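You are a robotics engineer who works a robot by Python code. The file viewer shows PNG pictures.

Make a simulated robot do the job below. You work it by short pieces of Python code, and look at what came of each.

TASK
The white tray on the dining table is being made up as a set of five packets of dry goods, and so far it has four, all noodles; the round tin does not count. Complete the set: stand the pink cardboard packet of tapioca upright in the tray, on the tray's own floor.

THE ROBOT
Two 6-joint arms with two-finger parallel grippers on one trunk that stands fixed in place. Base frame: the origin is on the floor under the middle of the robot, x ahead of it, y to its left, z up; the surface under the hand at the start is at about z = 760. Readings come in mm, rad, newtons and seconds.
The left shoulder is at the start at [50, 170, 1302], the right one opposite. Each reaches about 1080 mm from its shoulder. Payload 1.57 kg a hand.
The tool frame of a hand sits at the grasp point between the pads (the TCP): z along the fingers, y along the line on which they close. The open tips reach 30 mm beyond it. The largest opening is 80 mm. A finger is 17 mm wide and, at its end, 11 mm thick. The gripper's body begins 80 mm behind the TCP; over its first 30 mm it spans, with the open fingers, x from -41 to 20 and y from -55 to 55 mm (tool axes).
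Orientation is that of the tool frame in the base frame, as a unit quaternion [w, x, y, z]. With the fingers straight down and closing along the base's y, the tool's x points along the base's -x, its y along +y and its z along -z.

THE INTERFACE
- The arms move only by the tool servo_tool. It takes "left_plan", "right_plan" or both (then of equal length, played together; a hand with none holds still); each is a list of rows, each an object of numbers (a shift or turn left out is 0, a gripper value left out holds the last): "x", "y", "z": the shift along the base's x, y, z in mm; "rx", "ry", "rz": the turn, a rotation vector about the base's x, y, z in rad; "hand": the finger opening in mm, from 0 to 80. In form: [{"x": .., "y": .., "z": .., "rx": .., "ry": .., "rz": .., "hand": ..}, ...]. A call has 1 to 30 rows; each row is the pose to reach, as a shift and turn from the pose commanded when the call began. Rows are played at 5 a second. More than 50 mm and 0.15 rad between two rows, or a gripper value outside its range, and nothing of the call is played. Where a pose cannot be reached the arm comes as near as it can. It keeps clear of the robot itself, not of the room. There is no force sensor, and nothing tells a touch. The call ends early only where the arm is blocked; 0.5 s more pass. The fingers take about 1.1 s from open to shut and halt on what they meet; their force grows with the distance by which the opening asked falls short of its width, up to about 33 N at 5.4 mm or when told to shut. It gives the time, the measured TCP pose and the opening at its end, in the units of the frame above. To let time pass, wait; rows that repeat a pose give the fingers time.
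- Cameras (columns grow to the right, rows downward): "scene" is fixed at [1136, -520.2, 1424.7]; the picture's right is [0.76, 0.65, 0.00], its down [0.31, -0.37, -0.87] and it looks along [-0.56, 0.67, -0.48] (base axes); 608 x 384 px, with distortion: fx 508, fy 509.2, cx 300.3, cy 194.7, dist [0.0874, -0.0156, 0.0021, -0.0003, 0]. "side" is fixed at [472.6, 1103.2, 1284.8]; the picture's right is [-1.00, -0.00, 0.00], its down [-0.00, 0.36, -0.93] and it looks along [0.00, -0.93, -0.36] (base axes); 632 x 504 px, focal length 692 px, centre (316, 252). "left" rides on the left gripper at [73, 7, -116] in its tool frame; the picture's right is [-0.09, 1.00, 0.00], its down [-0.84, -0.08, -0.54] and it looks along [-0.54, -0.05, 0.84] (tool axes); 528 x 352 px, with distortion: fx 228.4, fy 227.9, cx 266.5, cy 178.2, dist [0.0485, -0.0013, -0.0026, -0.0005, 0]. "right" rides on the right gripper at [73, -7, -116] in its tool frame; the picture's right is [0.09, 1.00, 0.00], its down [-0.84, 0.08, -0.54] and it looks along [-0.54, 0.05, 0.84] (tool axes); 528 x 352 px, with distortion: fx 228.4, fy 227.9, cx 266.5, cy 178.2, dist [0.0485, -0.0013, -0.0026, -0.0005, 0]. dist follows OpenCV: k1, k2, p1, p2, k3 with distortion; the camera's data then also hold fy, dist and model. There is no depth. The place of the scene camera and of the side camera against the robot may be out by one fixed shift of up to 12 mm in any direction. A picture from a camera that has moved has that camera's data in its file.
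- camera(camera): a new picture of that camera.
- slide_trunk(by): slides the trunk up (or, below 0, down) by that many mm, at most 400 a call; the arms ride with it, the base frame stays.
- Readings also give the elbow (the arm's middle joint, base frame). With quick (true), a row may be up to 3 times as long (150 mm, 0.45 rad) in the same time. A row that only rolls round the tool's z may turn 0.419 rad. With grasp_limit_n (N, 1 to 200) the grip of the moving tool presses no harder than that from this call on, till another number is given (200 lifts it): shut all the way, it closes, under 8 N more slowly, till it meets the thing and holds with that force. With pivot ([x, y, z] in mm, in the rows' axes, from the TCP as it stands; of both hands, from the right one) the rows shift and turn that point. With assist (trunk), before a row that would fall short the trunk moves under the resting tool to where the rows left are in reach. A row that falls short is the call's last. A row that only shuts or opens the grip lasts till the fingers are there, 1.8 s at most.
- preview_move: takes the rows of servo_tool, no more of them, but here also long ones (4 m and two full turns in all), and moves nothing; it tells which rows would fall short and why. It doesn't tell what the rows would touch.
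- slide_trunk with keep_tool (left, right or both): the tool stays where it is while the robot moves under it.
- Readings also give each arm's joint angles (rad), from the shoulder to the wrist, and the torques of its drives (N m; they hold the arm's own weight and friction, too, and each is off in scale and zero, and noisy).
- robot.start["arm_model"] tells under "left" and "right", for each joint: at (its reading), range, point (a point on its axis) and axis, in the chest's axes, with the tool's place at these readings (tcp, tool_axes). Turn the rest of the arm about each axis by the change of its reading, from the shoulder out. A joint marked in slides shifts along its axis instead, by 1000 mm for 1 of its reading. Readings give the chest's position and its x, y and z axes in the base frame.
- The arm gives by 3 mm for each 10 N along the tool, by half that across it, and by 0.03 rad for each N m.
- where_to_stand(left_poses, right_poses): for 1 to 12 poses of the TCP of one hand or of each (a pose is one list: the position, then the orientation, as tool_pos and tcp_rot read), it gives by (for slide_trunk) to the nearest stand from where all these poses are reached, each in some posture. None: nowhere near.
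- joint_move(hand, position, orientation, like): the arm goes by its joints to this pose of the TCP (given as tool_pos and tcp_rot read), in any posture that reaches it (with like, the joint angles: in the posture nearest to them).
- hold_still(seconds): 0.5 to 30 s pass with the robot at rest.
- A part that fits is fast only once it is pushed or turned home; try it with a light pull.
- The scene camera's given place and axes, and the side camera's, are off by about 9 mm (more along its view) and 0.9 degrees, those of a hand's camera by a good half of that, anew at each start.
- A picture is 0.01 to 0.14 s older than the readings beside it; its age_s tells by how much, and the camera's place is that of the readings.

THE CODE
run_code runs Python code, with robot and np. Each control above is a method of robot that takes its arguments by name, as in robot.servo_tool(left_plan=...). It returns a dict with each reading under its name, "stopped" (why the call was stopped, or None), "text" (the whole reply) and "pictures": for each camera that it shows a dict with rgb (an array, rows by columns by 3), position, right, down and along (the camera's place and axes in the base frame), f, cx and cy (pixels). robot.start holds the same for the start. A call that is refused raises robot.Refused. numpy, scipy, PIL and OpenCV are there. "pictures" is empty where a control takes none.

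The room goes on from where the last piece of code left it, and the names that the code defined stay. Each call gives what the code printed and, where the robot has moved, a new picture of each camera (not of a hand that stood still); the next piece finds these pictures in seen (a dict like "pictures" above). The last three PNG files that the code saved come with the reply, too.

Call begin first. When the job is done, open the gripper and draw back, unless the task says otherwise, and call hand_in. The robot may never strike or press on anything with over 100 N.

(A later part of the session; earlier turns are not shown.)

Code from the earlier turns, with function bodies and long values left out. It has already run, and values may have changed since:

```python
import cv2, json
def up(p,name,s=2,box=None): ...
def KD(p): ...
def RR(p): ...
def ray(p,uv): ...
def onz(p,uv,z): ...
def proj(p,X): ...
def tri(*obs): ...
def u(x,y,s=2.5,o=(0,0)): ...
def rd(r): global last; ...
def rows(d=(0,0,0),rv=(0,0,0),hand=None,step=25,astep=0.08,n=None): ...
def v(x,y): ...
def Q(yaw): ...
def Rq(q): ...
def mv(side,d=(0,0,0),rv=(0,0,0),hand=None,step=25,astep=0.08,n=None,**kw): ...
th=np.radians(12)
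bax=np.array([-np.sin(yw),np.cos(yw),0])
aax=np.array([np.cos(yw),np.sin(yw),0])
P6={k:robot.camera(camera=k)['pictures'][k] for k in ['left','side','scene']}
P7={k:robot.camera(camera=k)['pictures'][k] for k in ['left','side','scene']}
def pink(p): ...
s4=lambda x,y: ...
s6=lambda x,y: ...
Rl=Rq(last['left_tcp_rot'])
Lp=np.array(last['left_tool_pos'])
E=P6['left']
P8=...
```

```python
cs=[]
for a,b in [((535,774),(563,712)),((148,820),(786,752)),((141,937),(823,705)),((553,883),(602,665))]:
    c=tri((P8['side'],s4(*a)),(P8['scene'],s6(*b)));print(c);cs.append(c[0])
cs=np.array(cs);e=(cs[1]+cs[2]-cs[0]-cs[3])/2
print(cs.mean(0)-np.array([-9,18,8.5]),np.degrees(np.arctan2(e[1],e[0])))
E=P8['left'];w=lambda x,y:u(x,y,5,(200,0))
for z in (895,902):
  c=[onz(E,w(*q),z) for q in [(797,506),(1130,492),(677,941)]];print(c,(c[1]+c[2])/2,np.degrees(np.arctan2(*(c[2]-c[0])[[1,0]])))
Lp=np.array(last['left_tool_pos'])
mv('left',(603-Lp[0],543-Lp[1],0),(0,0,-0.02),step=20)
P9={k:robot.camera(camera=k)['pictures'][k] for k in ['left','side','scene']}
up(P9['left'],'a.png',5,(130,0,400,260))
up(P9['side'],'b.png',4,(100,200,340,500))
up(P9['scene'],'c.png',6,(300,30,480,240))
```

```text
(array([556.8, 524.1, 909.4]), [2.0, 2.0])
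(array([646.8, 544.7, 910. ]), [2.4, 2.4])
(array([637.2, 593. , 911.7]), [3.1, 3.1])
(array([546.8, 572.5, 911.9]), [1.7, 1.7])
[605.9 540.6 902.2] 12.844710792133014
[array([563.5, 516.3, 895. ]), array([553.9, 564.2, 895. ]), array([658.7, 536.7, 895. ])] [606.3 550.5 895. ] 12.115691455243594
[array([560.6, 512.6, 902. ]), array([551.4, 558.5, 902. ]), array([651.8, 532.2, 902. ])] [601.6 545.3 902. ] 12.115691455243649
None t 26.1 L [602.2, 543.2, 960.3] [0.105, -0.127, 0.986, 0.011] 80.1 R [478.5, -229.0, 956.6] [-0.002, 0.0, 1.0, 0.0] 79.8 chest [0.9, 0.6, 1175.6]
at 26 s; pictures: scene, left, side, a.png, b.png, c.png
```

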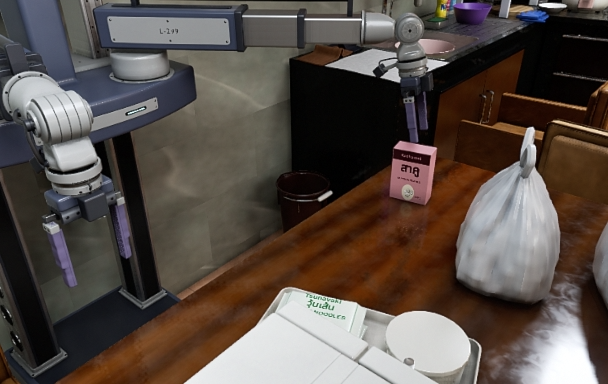

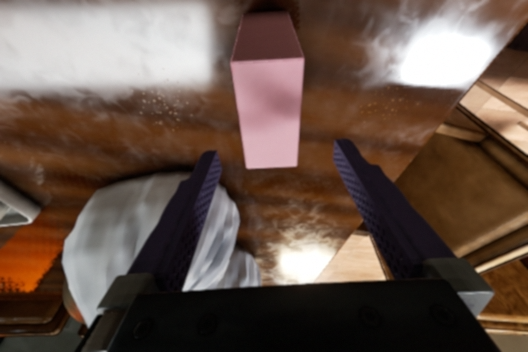

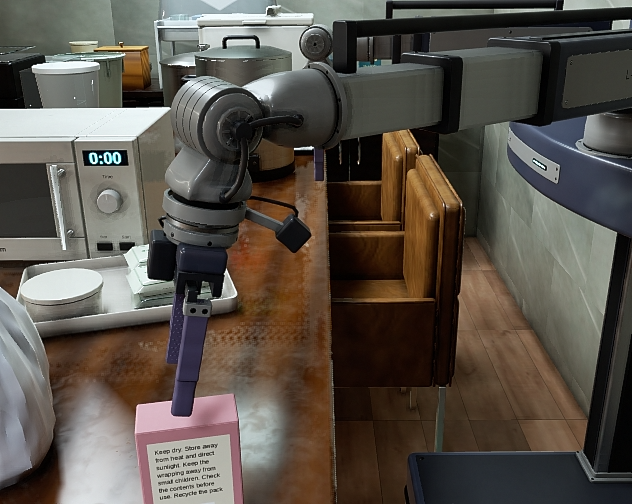

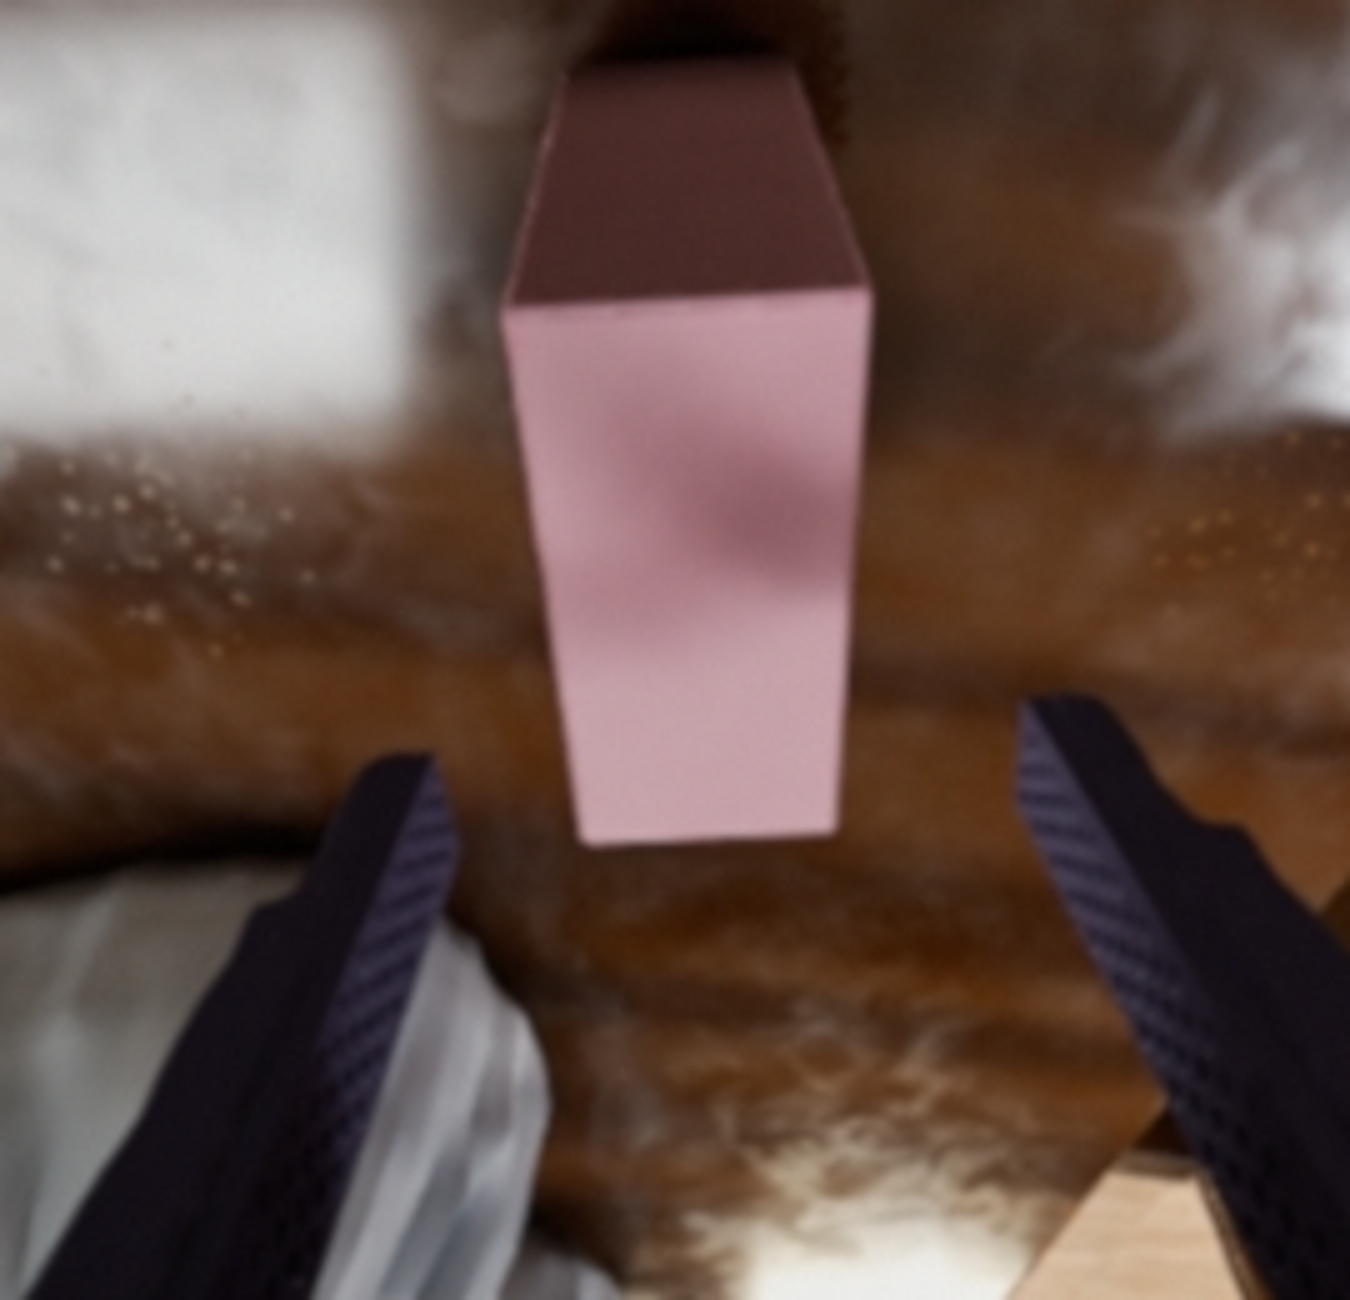

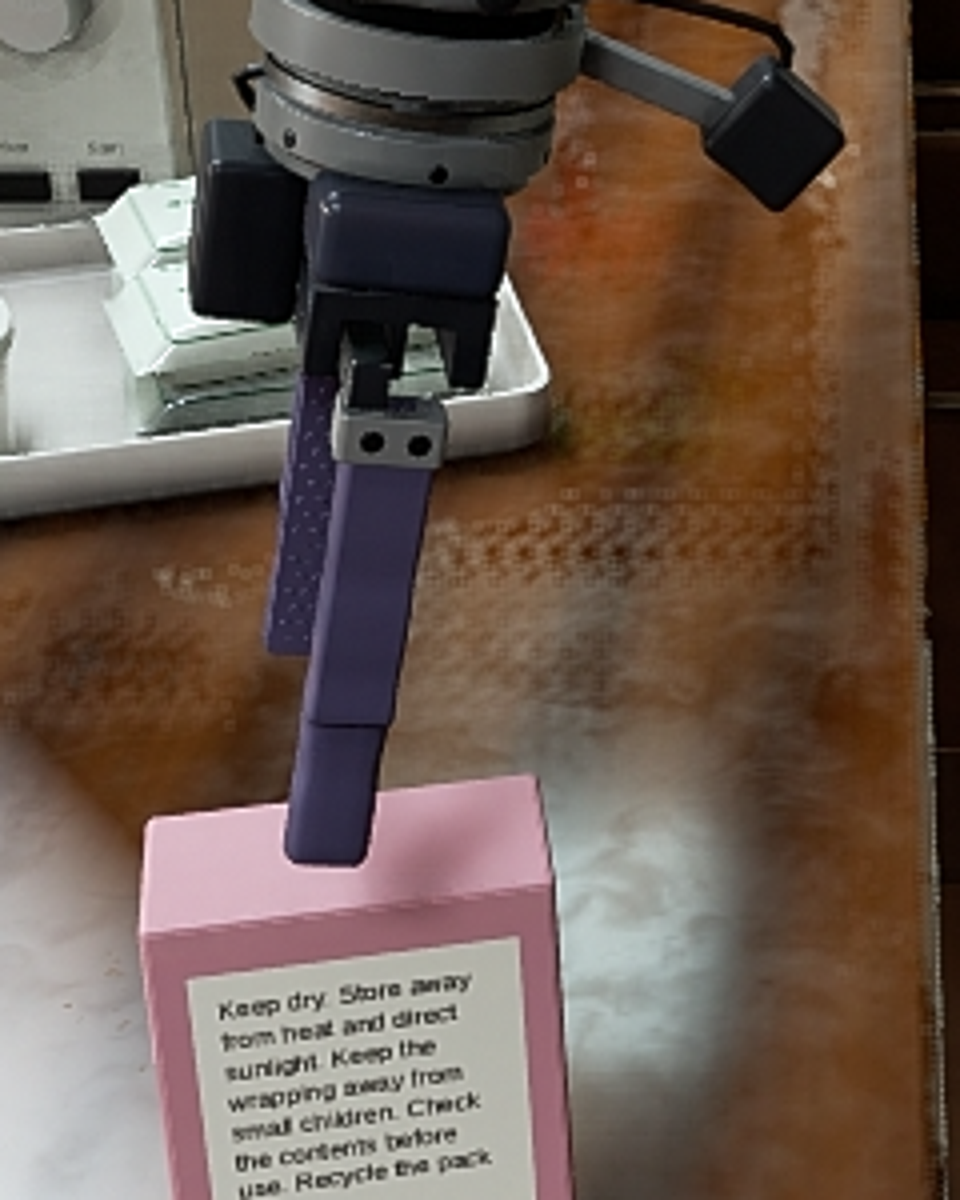

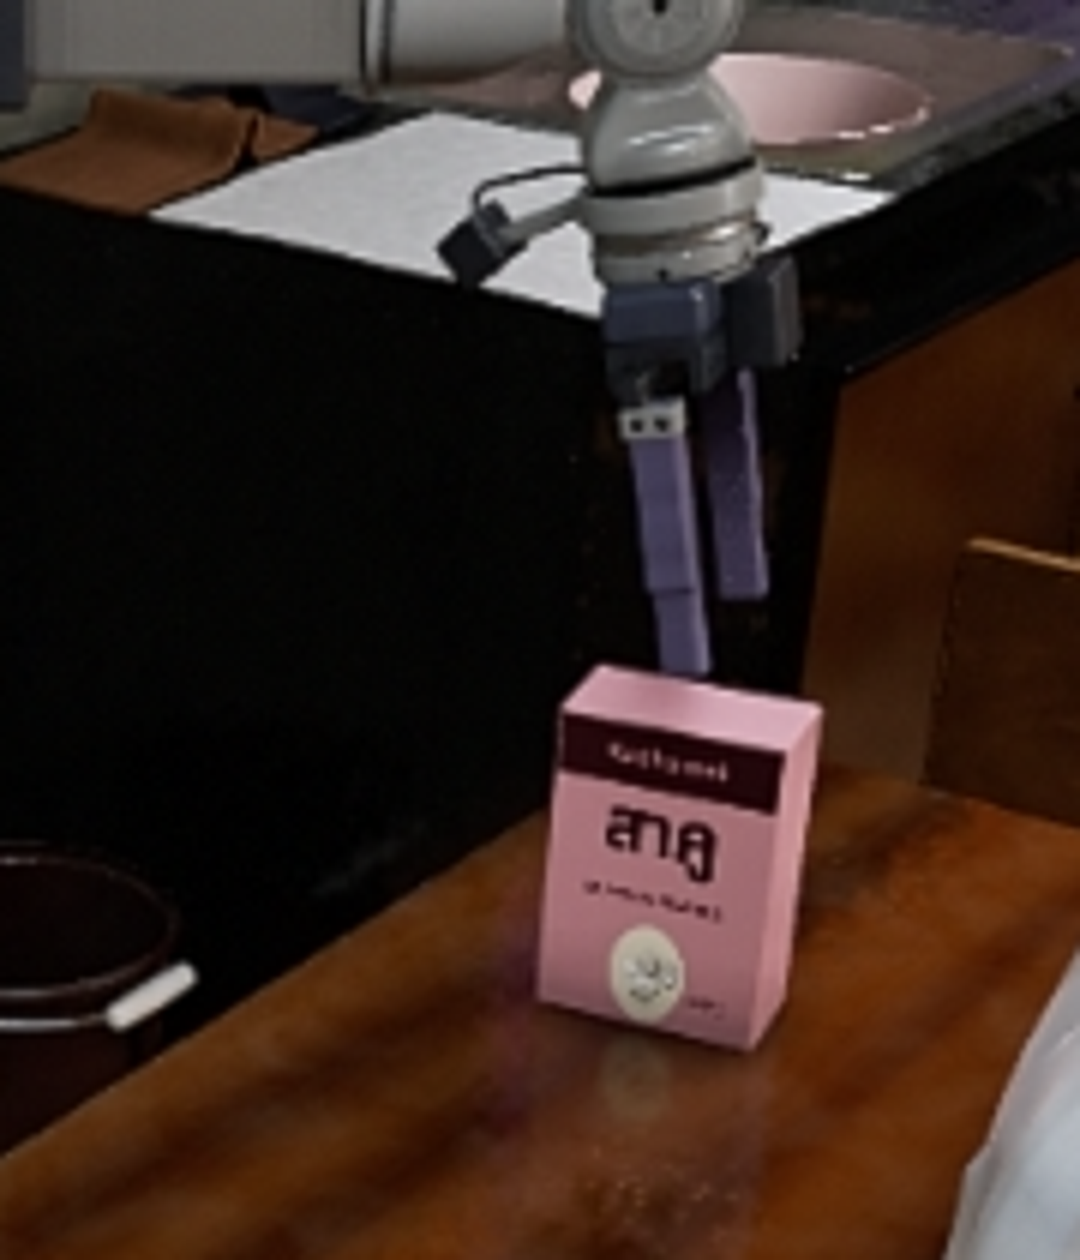

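```python
F=P9['left']
print(tri((E,w(797,506)),(F,v(505,311))),tri((E,w(1130,492)),(F,v(872,289))),tri((E,w(677,941)),(F,v(580,847))))
print(tri((E,w(624,222)),(F,v(566,72))),tri((E,w(825,208)),(F,v(792,58))))
Rl=Rq(last['left_tcp_rot']);Lp=np.array(last['left_tool_pos'])
c=np.array([onz(F,v(*q),900) for q in [(505,311),(872,289),(838,833),(580,847)]])
e=(c[2]+c[3]-c[0]-c[1])/2; pyaw=np.arctan2(e[1],e[0])
yt=Rl.apply((0,1,0)); hyaw=np.arctan2(-yt[0],yt[1])
print(c.mean(0),np.linalg.norm(e),np.degrees(pyaw),np.degrees(hyaw),'lateral',(c.mean(0)-Lp)@yt)
mv('left',(2,-3,0),(0,0,float(np.radians(12.6)-hyaw)),n=2)
r=rd(robot.slide_trunk(by=-40))
up(robot.camera(camera='left')['pictures']['left'],'a.png',5,(130,0,400,260))
```

```text
(array([563.5, 513.9, 899.8]), [1.9, 1.9]) (array([553.6, 559.9, 900.5]), [1.6, 1.6]) (array([653.1, 532.2, 902.7]), [1.5, 1.5])
(array([562.6, 514. , 764.4]), [1.8, 1.8]) (array([553.9, 560.9, 757.4]), [1.7, 1.7])
[606.3 546.4 900. ] 93.76787217026622 11.808458803419668 14.64864778653733 lateral 2.333238969415295
None t 26.8 L [604.2, 539.9, 959.6] [0.103, -0.107, 0.989, 0.012] 80.1 R [478.5, -228.9, 956.6] [-0.003, 0.0, 1.0, 0.0] 79.8 chest [0.9, 0.6, 1175.6]
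None t 27.9 L [603.8, 540.9, 920.6] [0.103, -0.107, 0.989, 0.012] 80.1 R [478.0, -228.0, 916.2] [-0.002, 0.0, 1.0, 0.0] 79.8 chest [0.7, 0.5, 1137.5]
at 28 s; pictures: scene, right, left, side, a.png
```

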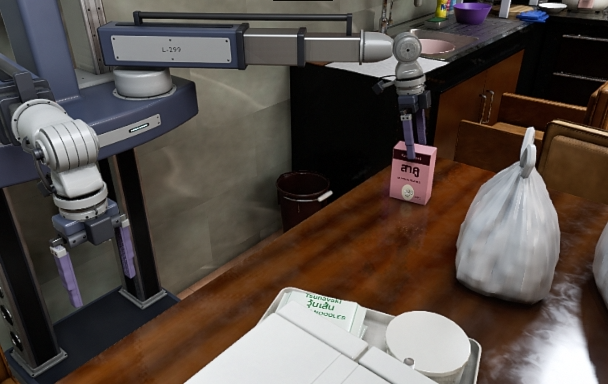

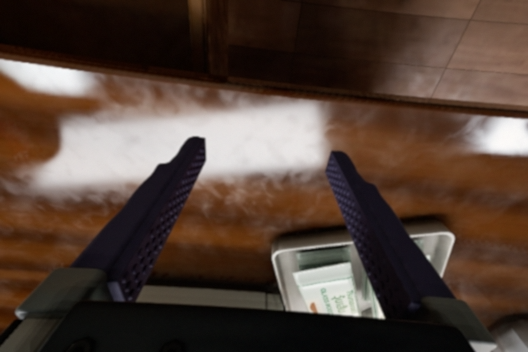

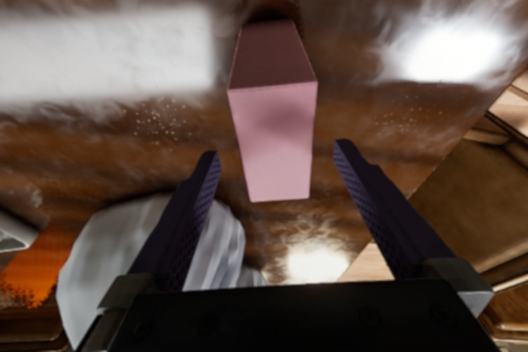

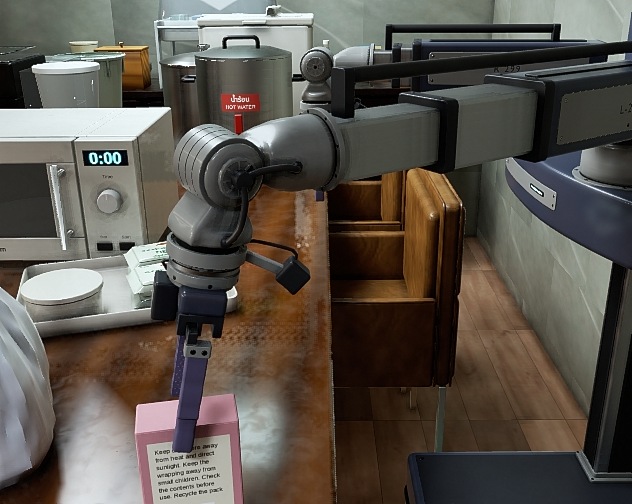

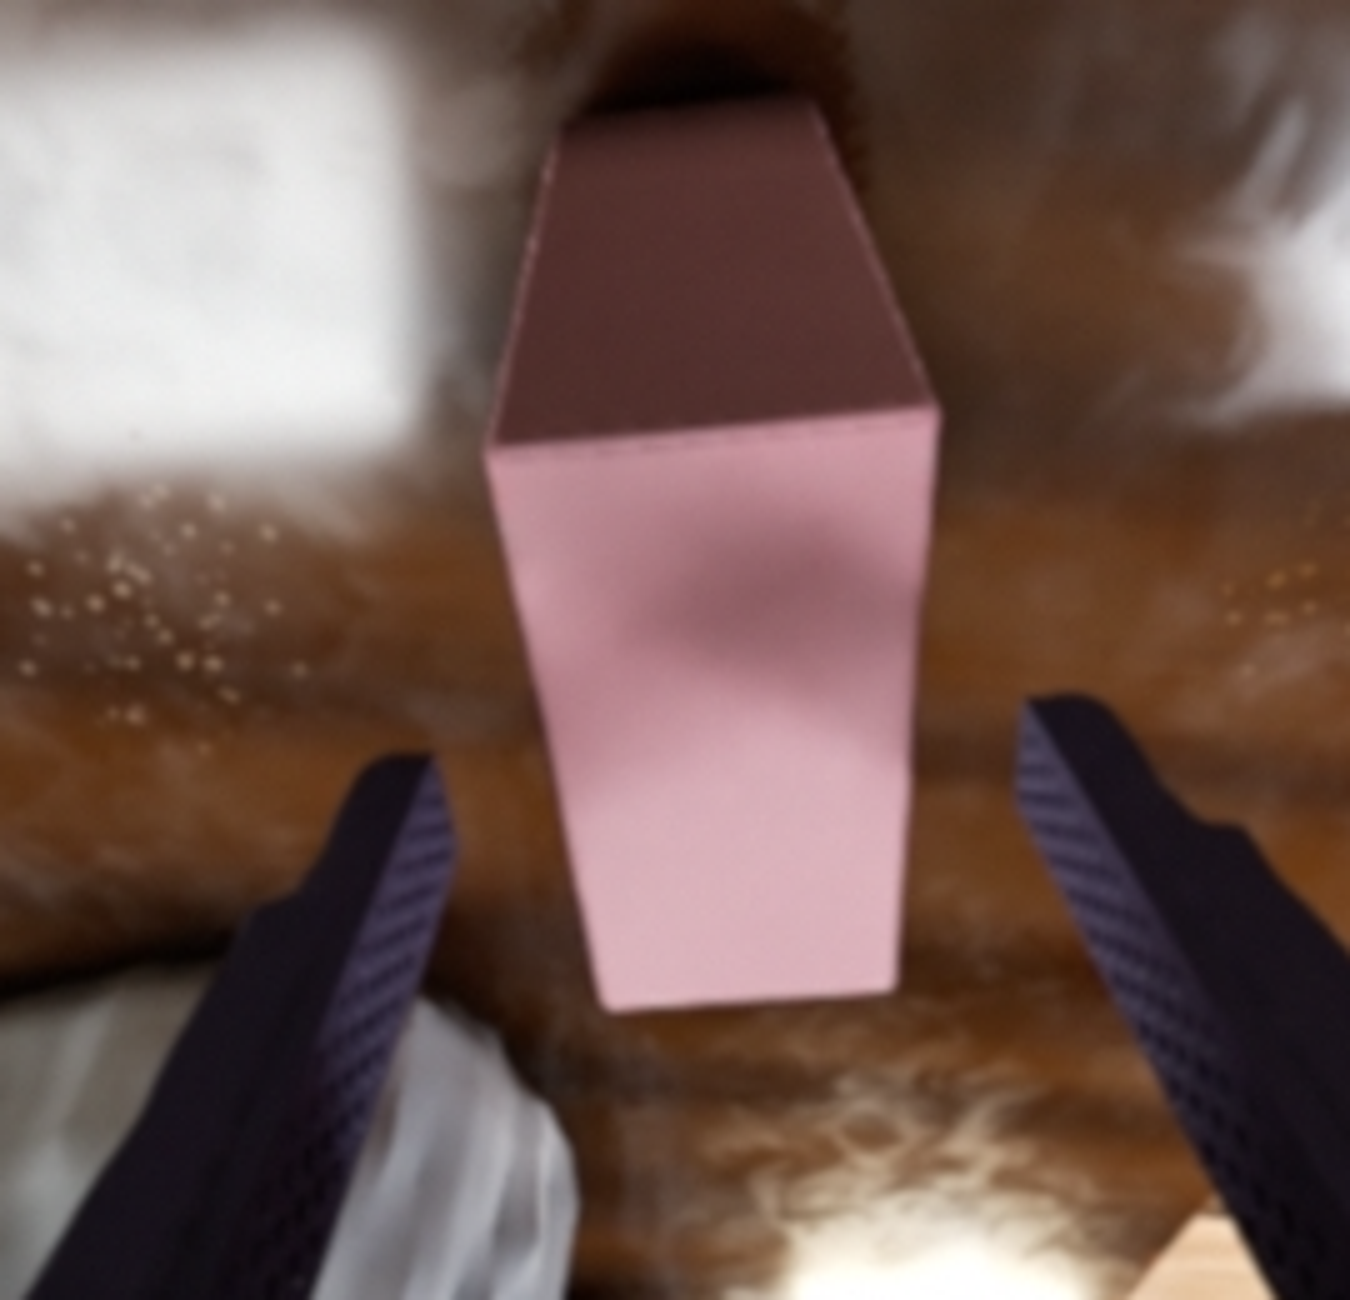

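```python
r=rd(robot.slide_trunk(by=-42))
G0=robot.camera(camera='left')['pictures']['left']
print(pink(G0))
st,cc=pink(G0)
if 255<cc[0]<305:
    r=rd(robot.servo_tool(left_plan=[{'hand':0},{'hand':0},{'hand':0}],grasp_limit_n=16))
    r=rd(robot.hold_still(seconds=0.5)); print(r['text'])
    G1={k:robot.camera(camera=k)['pictures'][k] for k in ['left','side','scene']}
    zgrasp=r['left_tool_pos'][2]; qgrasp=r['left_tcp_rot']
    up(G1['left'],'a.png',4,(130,0,400,300))
```

```text
None t 29.1 L [604.8, 539.9, 878.2] [0.103, -0.107, 0.989, 0.012] 80.1 R [478.9, -228.2, 873.6] [-0.002, 0.0, 1.0, 0.0] 79.8 chest [1.2, 1.4, 1095.1]
(array([ 217,  132,  108,  118, 8394], dtype=int32), array([271.8, 193.2]))
None t 31.4 L [603.8, 541.0, 879.3] [0.103, -0.107, 0.989, 0.011] 47.9 R [479.0, -228.2, 873.6] [-0.003, 0.0, 1.0, 0.0] 79.8 chest [1.3, 1.5, 1095.1]
None t 31.9 L [603.8, 541.0, 879.3] [0.103, -0.107, 0.989, 0.011] 47.9 R [479.0, -228.2, 873.6] [-0.003, 0.0, 1.0, 0.0] 79.8 chest [1.3, 1.5, 1095.1]
time_s: 31.9
left_tool_pos: [603.8, 541.0, 879.3]
left_tcp_rot: [0.103, -0.107, 0.989, 0.011]
left_gripper_width: 47.9
left_joint angles: [0.616, 0.0, 0.117, 0.108, 0.084, -1.382, -0.408]
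left_joint torques: [0.35, 0.04, -2.45, -3.53, -0.01, -0.55, 0.02]
left_elbow: [482.1, 473.1, 1094.7]
right_tool_pos: [479.0, -228.2, 873.6]
right_tcp_rot: [-0.003, 0.0, 1.0, 0.0]
right_gripper_width: 79.8
right_joint angles: [0.14, 0.0, 0.016, 0.017, 0.002, -1.576, -0.138]
right_joint torques: [0.1, -0.07, -0.25, -0.13, -0.03, -0.02, 0.03]
right_elbow: [378.4, -215.0, 1095.2]
trunk travel left (down, up): [-600.0, 370.0]
chest position: [1.3, 1.5, 1095.1]
chest axes: [[1.0, 0.0, -0.0003], [0.0, 1.0, -0.0004], [0.0003, 0.0004, 1.0]]
at 32 s; pictures: scene, right, left, side, a.png
```

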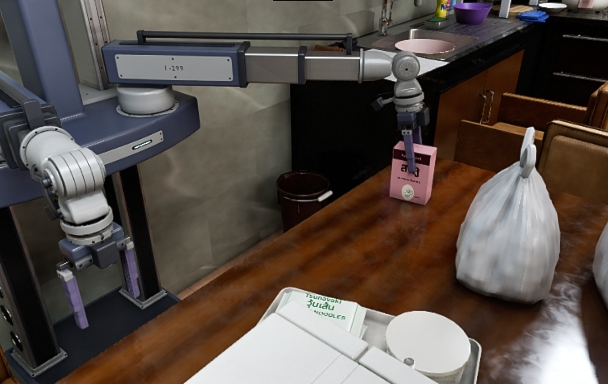

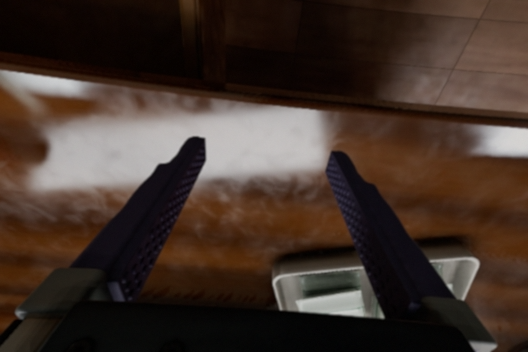

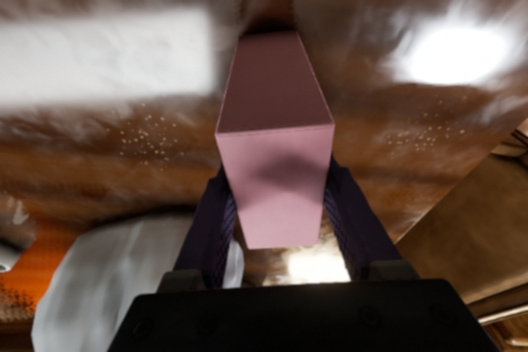

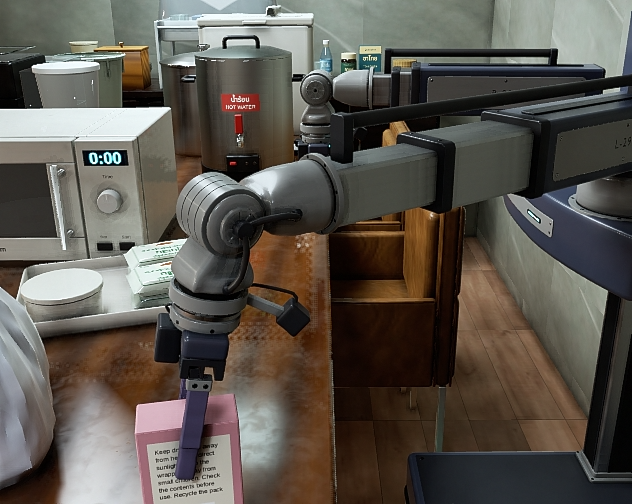

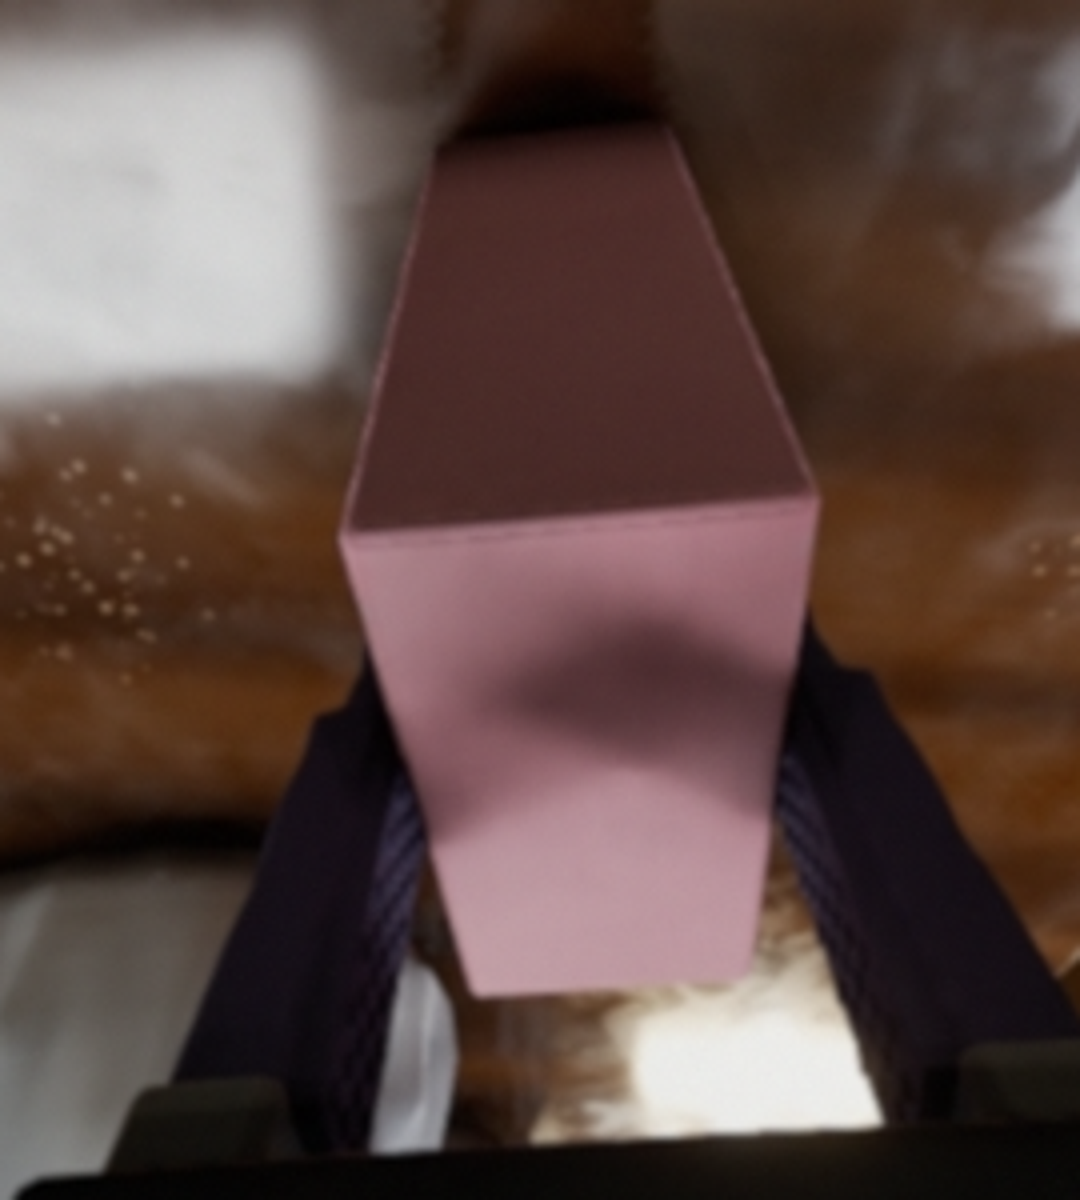

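```python
r=rd(robot.slide_trunk(by=30))
g=robot.camera(camera='left')['pictures']['left'];print(pink(G1['left']),pink(g),r['left_joint torques'])
if abs(pink(g)[0][1]-pink(G1['left'])[0][1])<6:
    r=rd(robot.slide_trunk(by=115))
    g=robot.camera(camera='left')['pictures']['left'];print(pink(g),r['left_joint torques'])
    up(g,'a.png',4,(130,0,400,300))
```

```text
None t 33.0 L [603.7, 541.3, 908.5] [0.103, -0.107, 0.989, 0.009] 47.9 R [479.0, -227.8, 905.3] [-0.003, 0.0, 1.0, 0.0] 79.8 chest [0.9, 0.6, 1125.7]
(array([ 215,  125,  119,  124, 8096], dtype=int32), array([275.1, 184.9])) (array([ 215,  123,  119,  126, 9639], dtype=int32), array([275.5, 183. ])) [0.48, 0.03, 0.37, 0.07, 0.12, 0.51, 0.02]
None t 34.9 L [604.5, 541.9, 1024.1] [0.105, -0.107, 0.989, 0.012] 47.9 R [478.6, -227.9, 1019.7] [-0.003, 0.0, 1.0, 0.0] 79.8 chest [1.1, 1.1, 1238.9]
(array([ 215,  124,  119,  125, 8539], dtype=int32), array([275.9, 184. ])) [0.46, 0.03, 0.26, 0.23, 0.11, 0.45, 0.01]
at 35 s; pictures: scene, right, left, side, a.png
```

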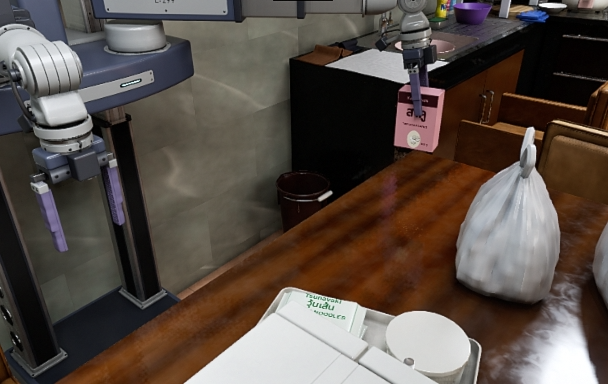

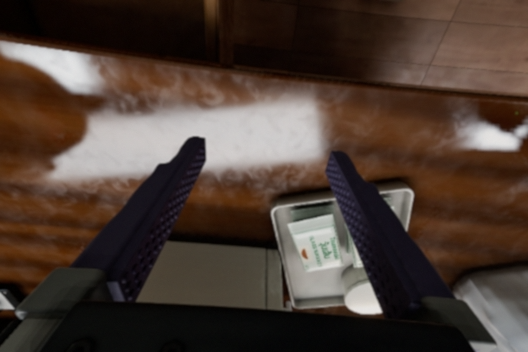

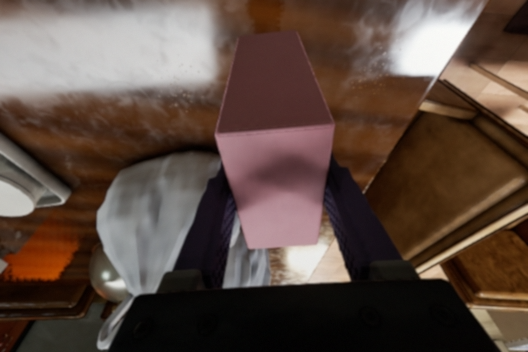

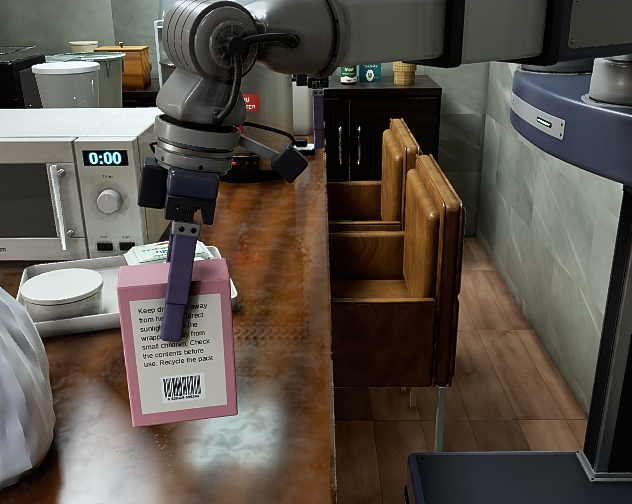

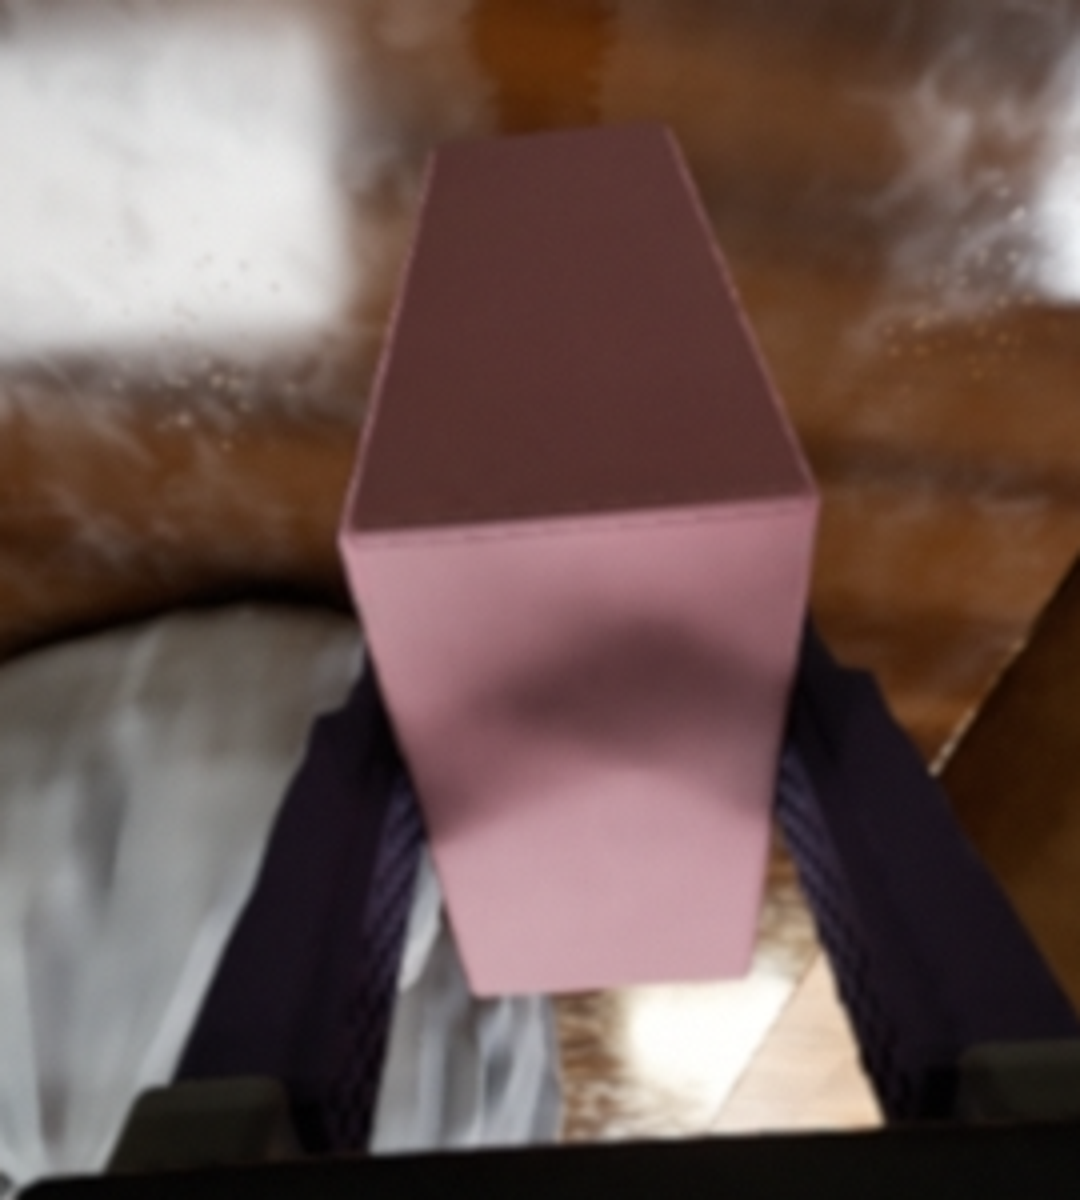

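```python
r=mv('left',(10,-420,0),(0,0,float(np.radians(15.5-12.4))),step=22)
if r and abs(r['left_tool_pos'][1]-122)<10:
    Lp=np.array(r['left_tool_pos'])
    r=mv('left',(800-Lp[0],-10-Lp[1],0),step=18)
H={k:robot.camera(camera=k)['pictures'][k] for k in ['left','side','scene']}
up(H['left'],'a.png',3)
```

```text
None t 39.4 L [616.1, 120.1, 1024.2] [0.105, -0.134, 0.985, 0.011] 47.9 R [479.3, -229.3, 1018.9] [-0.003, 0.0, 1.0, 0.0] 79.8 chest [0.8, -1.3, 1239.6]
None t 42.4 L [797.9, -10.1, 1023.9] [0.103, -0.134, 0.986, 0.015] 47.9 R [479.6, -229.3, 1018.7] [-0.003, 0.0, 1.0, 0.0] 79.8 chest [1.2, -1.3, 1239.6]
at 42 s; pictures: scene, left, side, a.png
```

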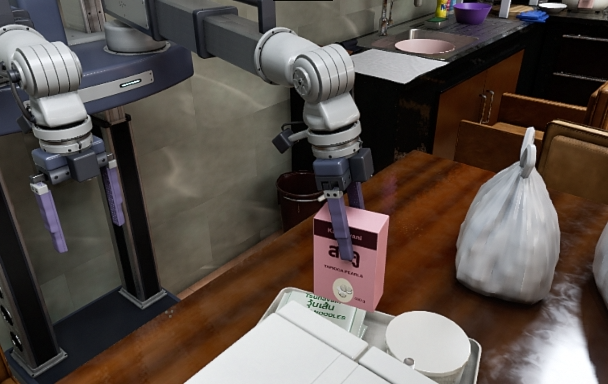

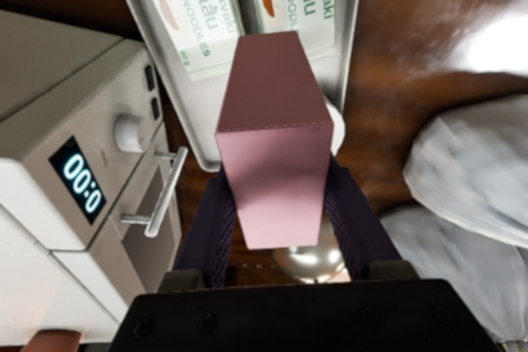

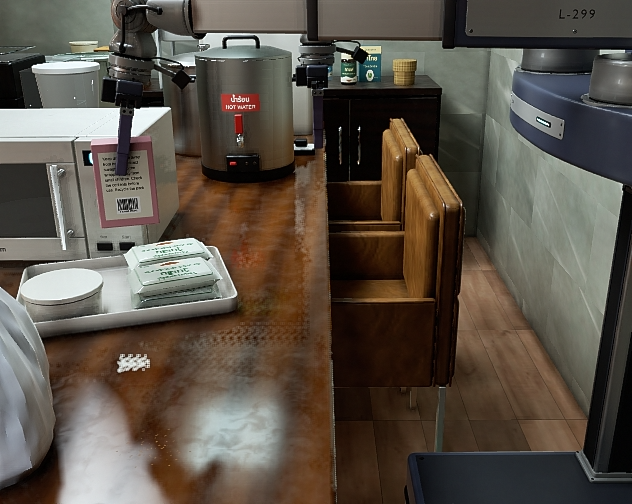

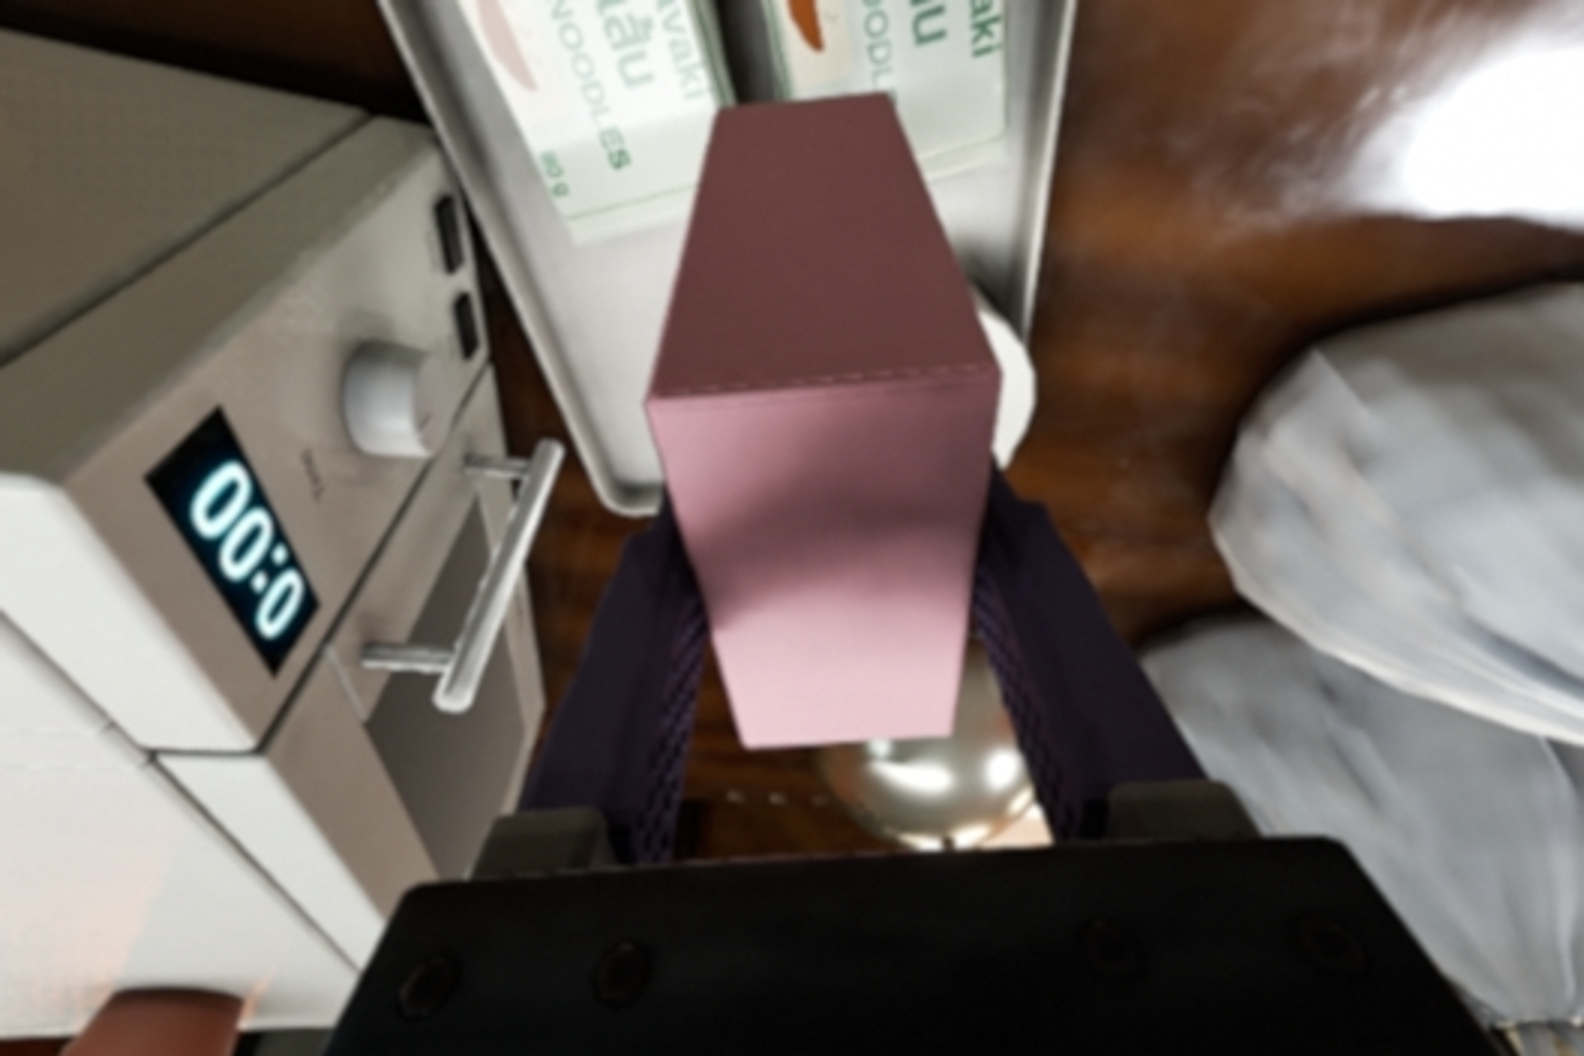

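```python
I=H['left']
ab=lambda X:np.array([X[:3]@aax,X[:3]@bax,X[2]])
print('noodle',onz(I,u(577,243,3),816),'rim corner',onz(I,u(622,508,3),792),'handle',onz(I,u(549,445,3),826),onz(I,u(453,703,3),978),'knob',onz(I,u(433,400,3),899))
print('rim',ab(onz(I,u(470,200,3),790)),ab(onz(I,u(590,470,3),790)),ab(onz(I,u(1050,150,3),790)))
T=857*aax-293*bax;print(T)
Lp=np.array(last['left_tool_pos'])
r=mv('left',(T[0]-Lp[0],T[1]-Lp[1],0),step=15)
J={k:robot.camera(camera=k)['pictures'][k] for k in ['left','side','scene']}
up(J['left'],'a.png',3)
up(J['side'],'b.png',4,(0,60,260,350))
print(last['text'])
```

```text
noodle [841.8 -98.6 816. ] rim corner [1018.5  -84.2  792. ] handle [ 946.9 -116.   826. ] [ 952.  -115.3  978. ] knob [ 873.3 -134.9  899. ]
rim [ 772.5 -369.4  790. ] [ 927.9 -364.8  790. ] [ 776.4 -113.3  790. ]
[904.1 -53.3   0. ]
None t 44.4 L [906.7, -53.3, 1023.1] [0.102, -0.134, 0.986, 0.015] 47.9 R [480.1, -229.9, 1018.7] [-0.003, 0.0, 1.0, 0.0] 79.8 chest [1.4, 0.3, 1239.3]
time_s: 44.4
left_tool_pos: [906.7, -53.3, 1023.1]
left_tcp_rot: [0.102, -0.134, 0.986, 0.015]
left_gripper_width: 47.9
left_joint angles: [-0.283, 0.0, 0.225, 0.22, -0.11, -1.396, 0.564]
left_joint torques: [0.81, 0.04, -0.63, -0.99, -0.19, 0.5, -0.03]
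left_elbow: [762.9, -38.2, 1243.0]
right_tool_pos: [480.1, -229.9, 1018.7]
right_tcp_rot: [-0.003, 0.0, 1.0, 0.0]
right_gripper_width: 79.8
right_joint angles: [0.138, 0.0, 0.016, 0.017, 0.002, -1.574, -0.138]
right_joint torques: [0.07, -0.05, 0.12, -0.15, -0.02, -0.04, 0.02]
right_elbow: [379.6, -215.2, 1238.1]
left joints allow a turn about the tool's z of: [3.491, -2.443]
trunk travel left (down, up): [-745.0, 225.0]
chest position: [1.4, 0.3, 1239.3]
chest axes: [[1.0, 0.0, -0.0011], [0.0, 1.0, 0.0005], [0.0011, -0.0005, 1.0]]
at 44 s; pictures: scene, left, side, a.png, b.png
```

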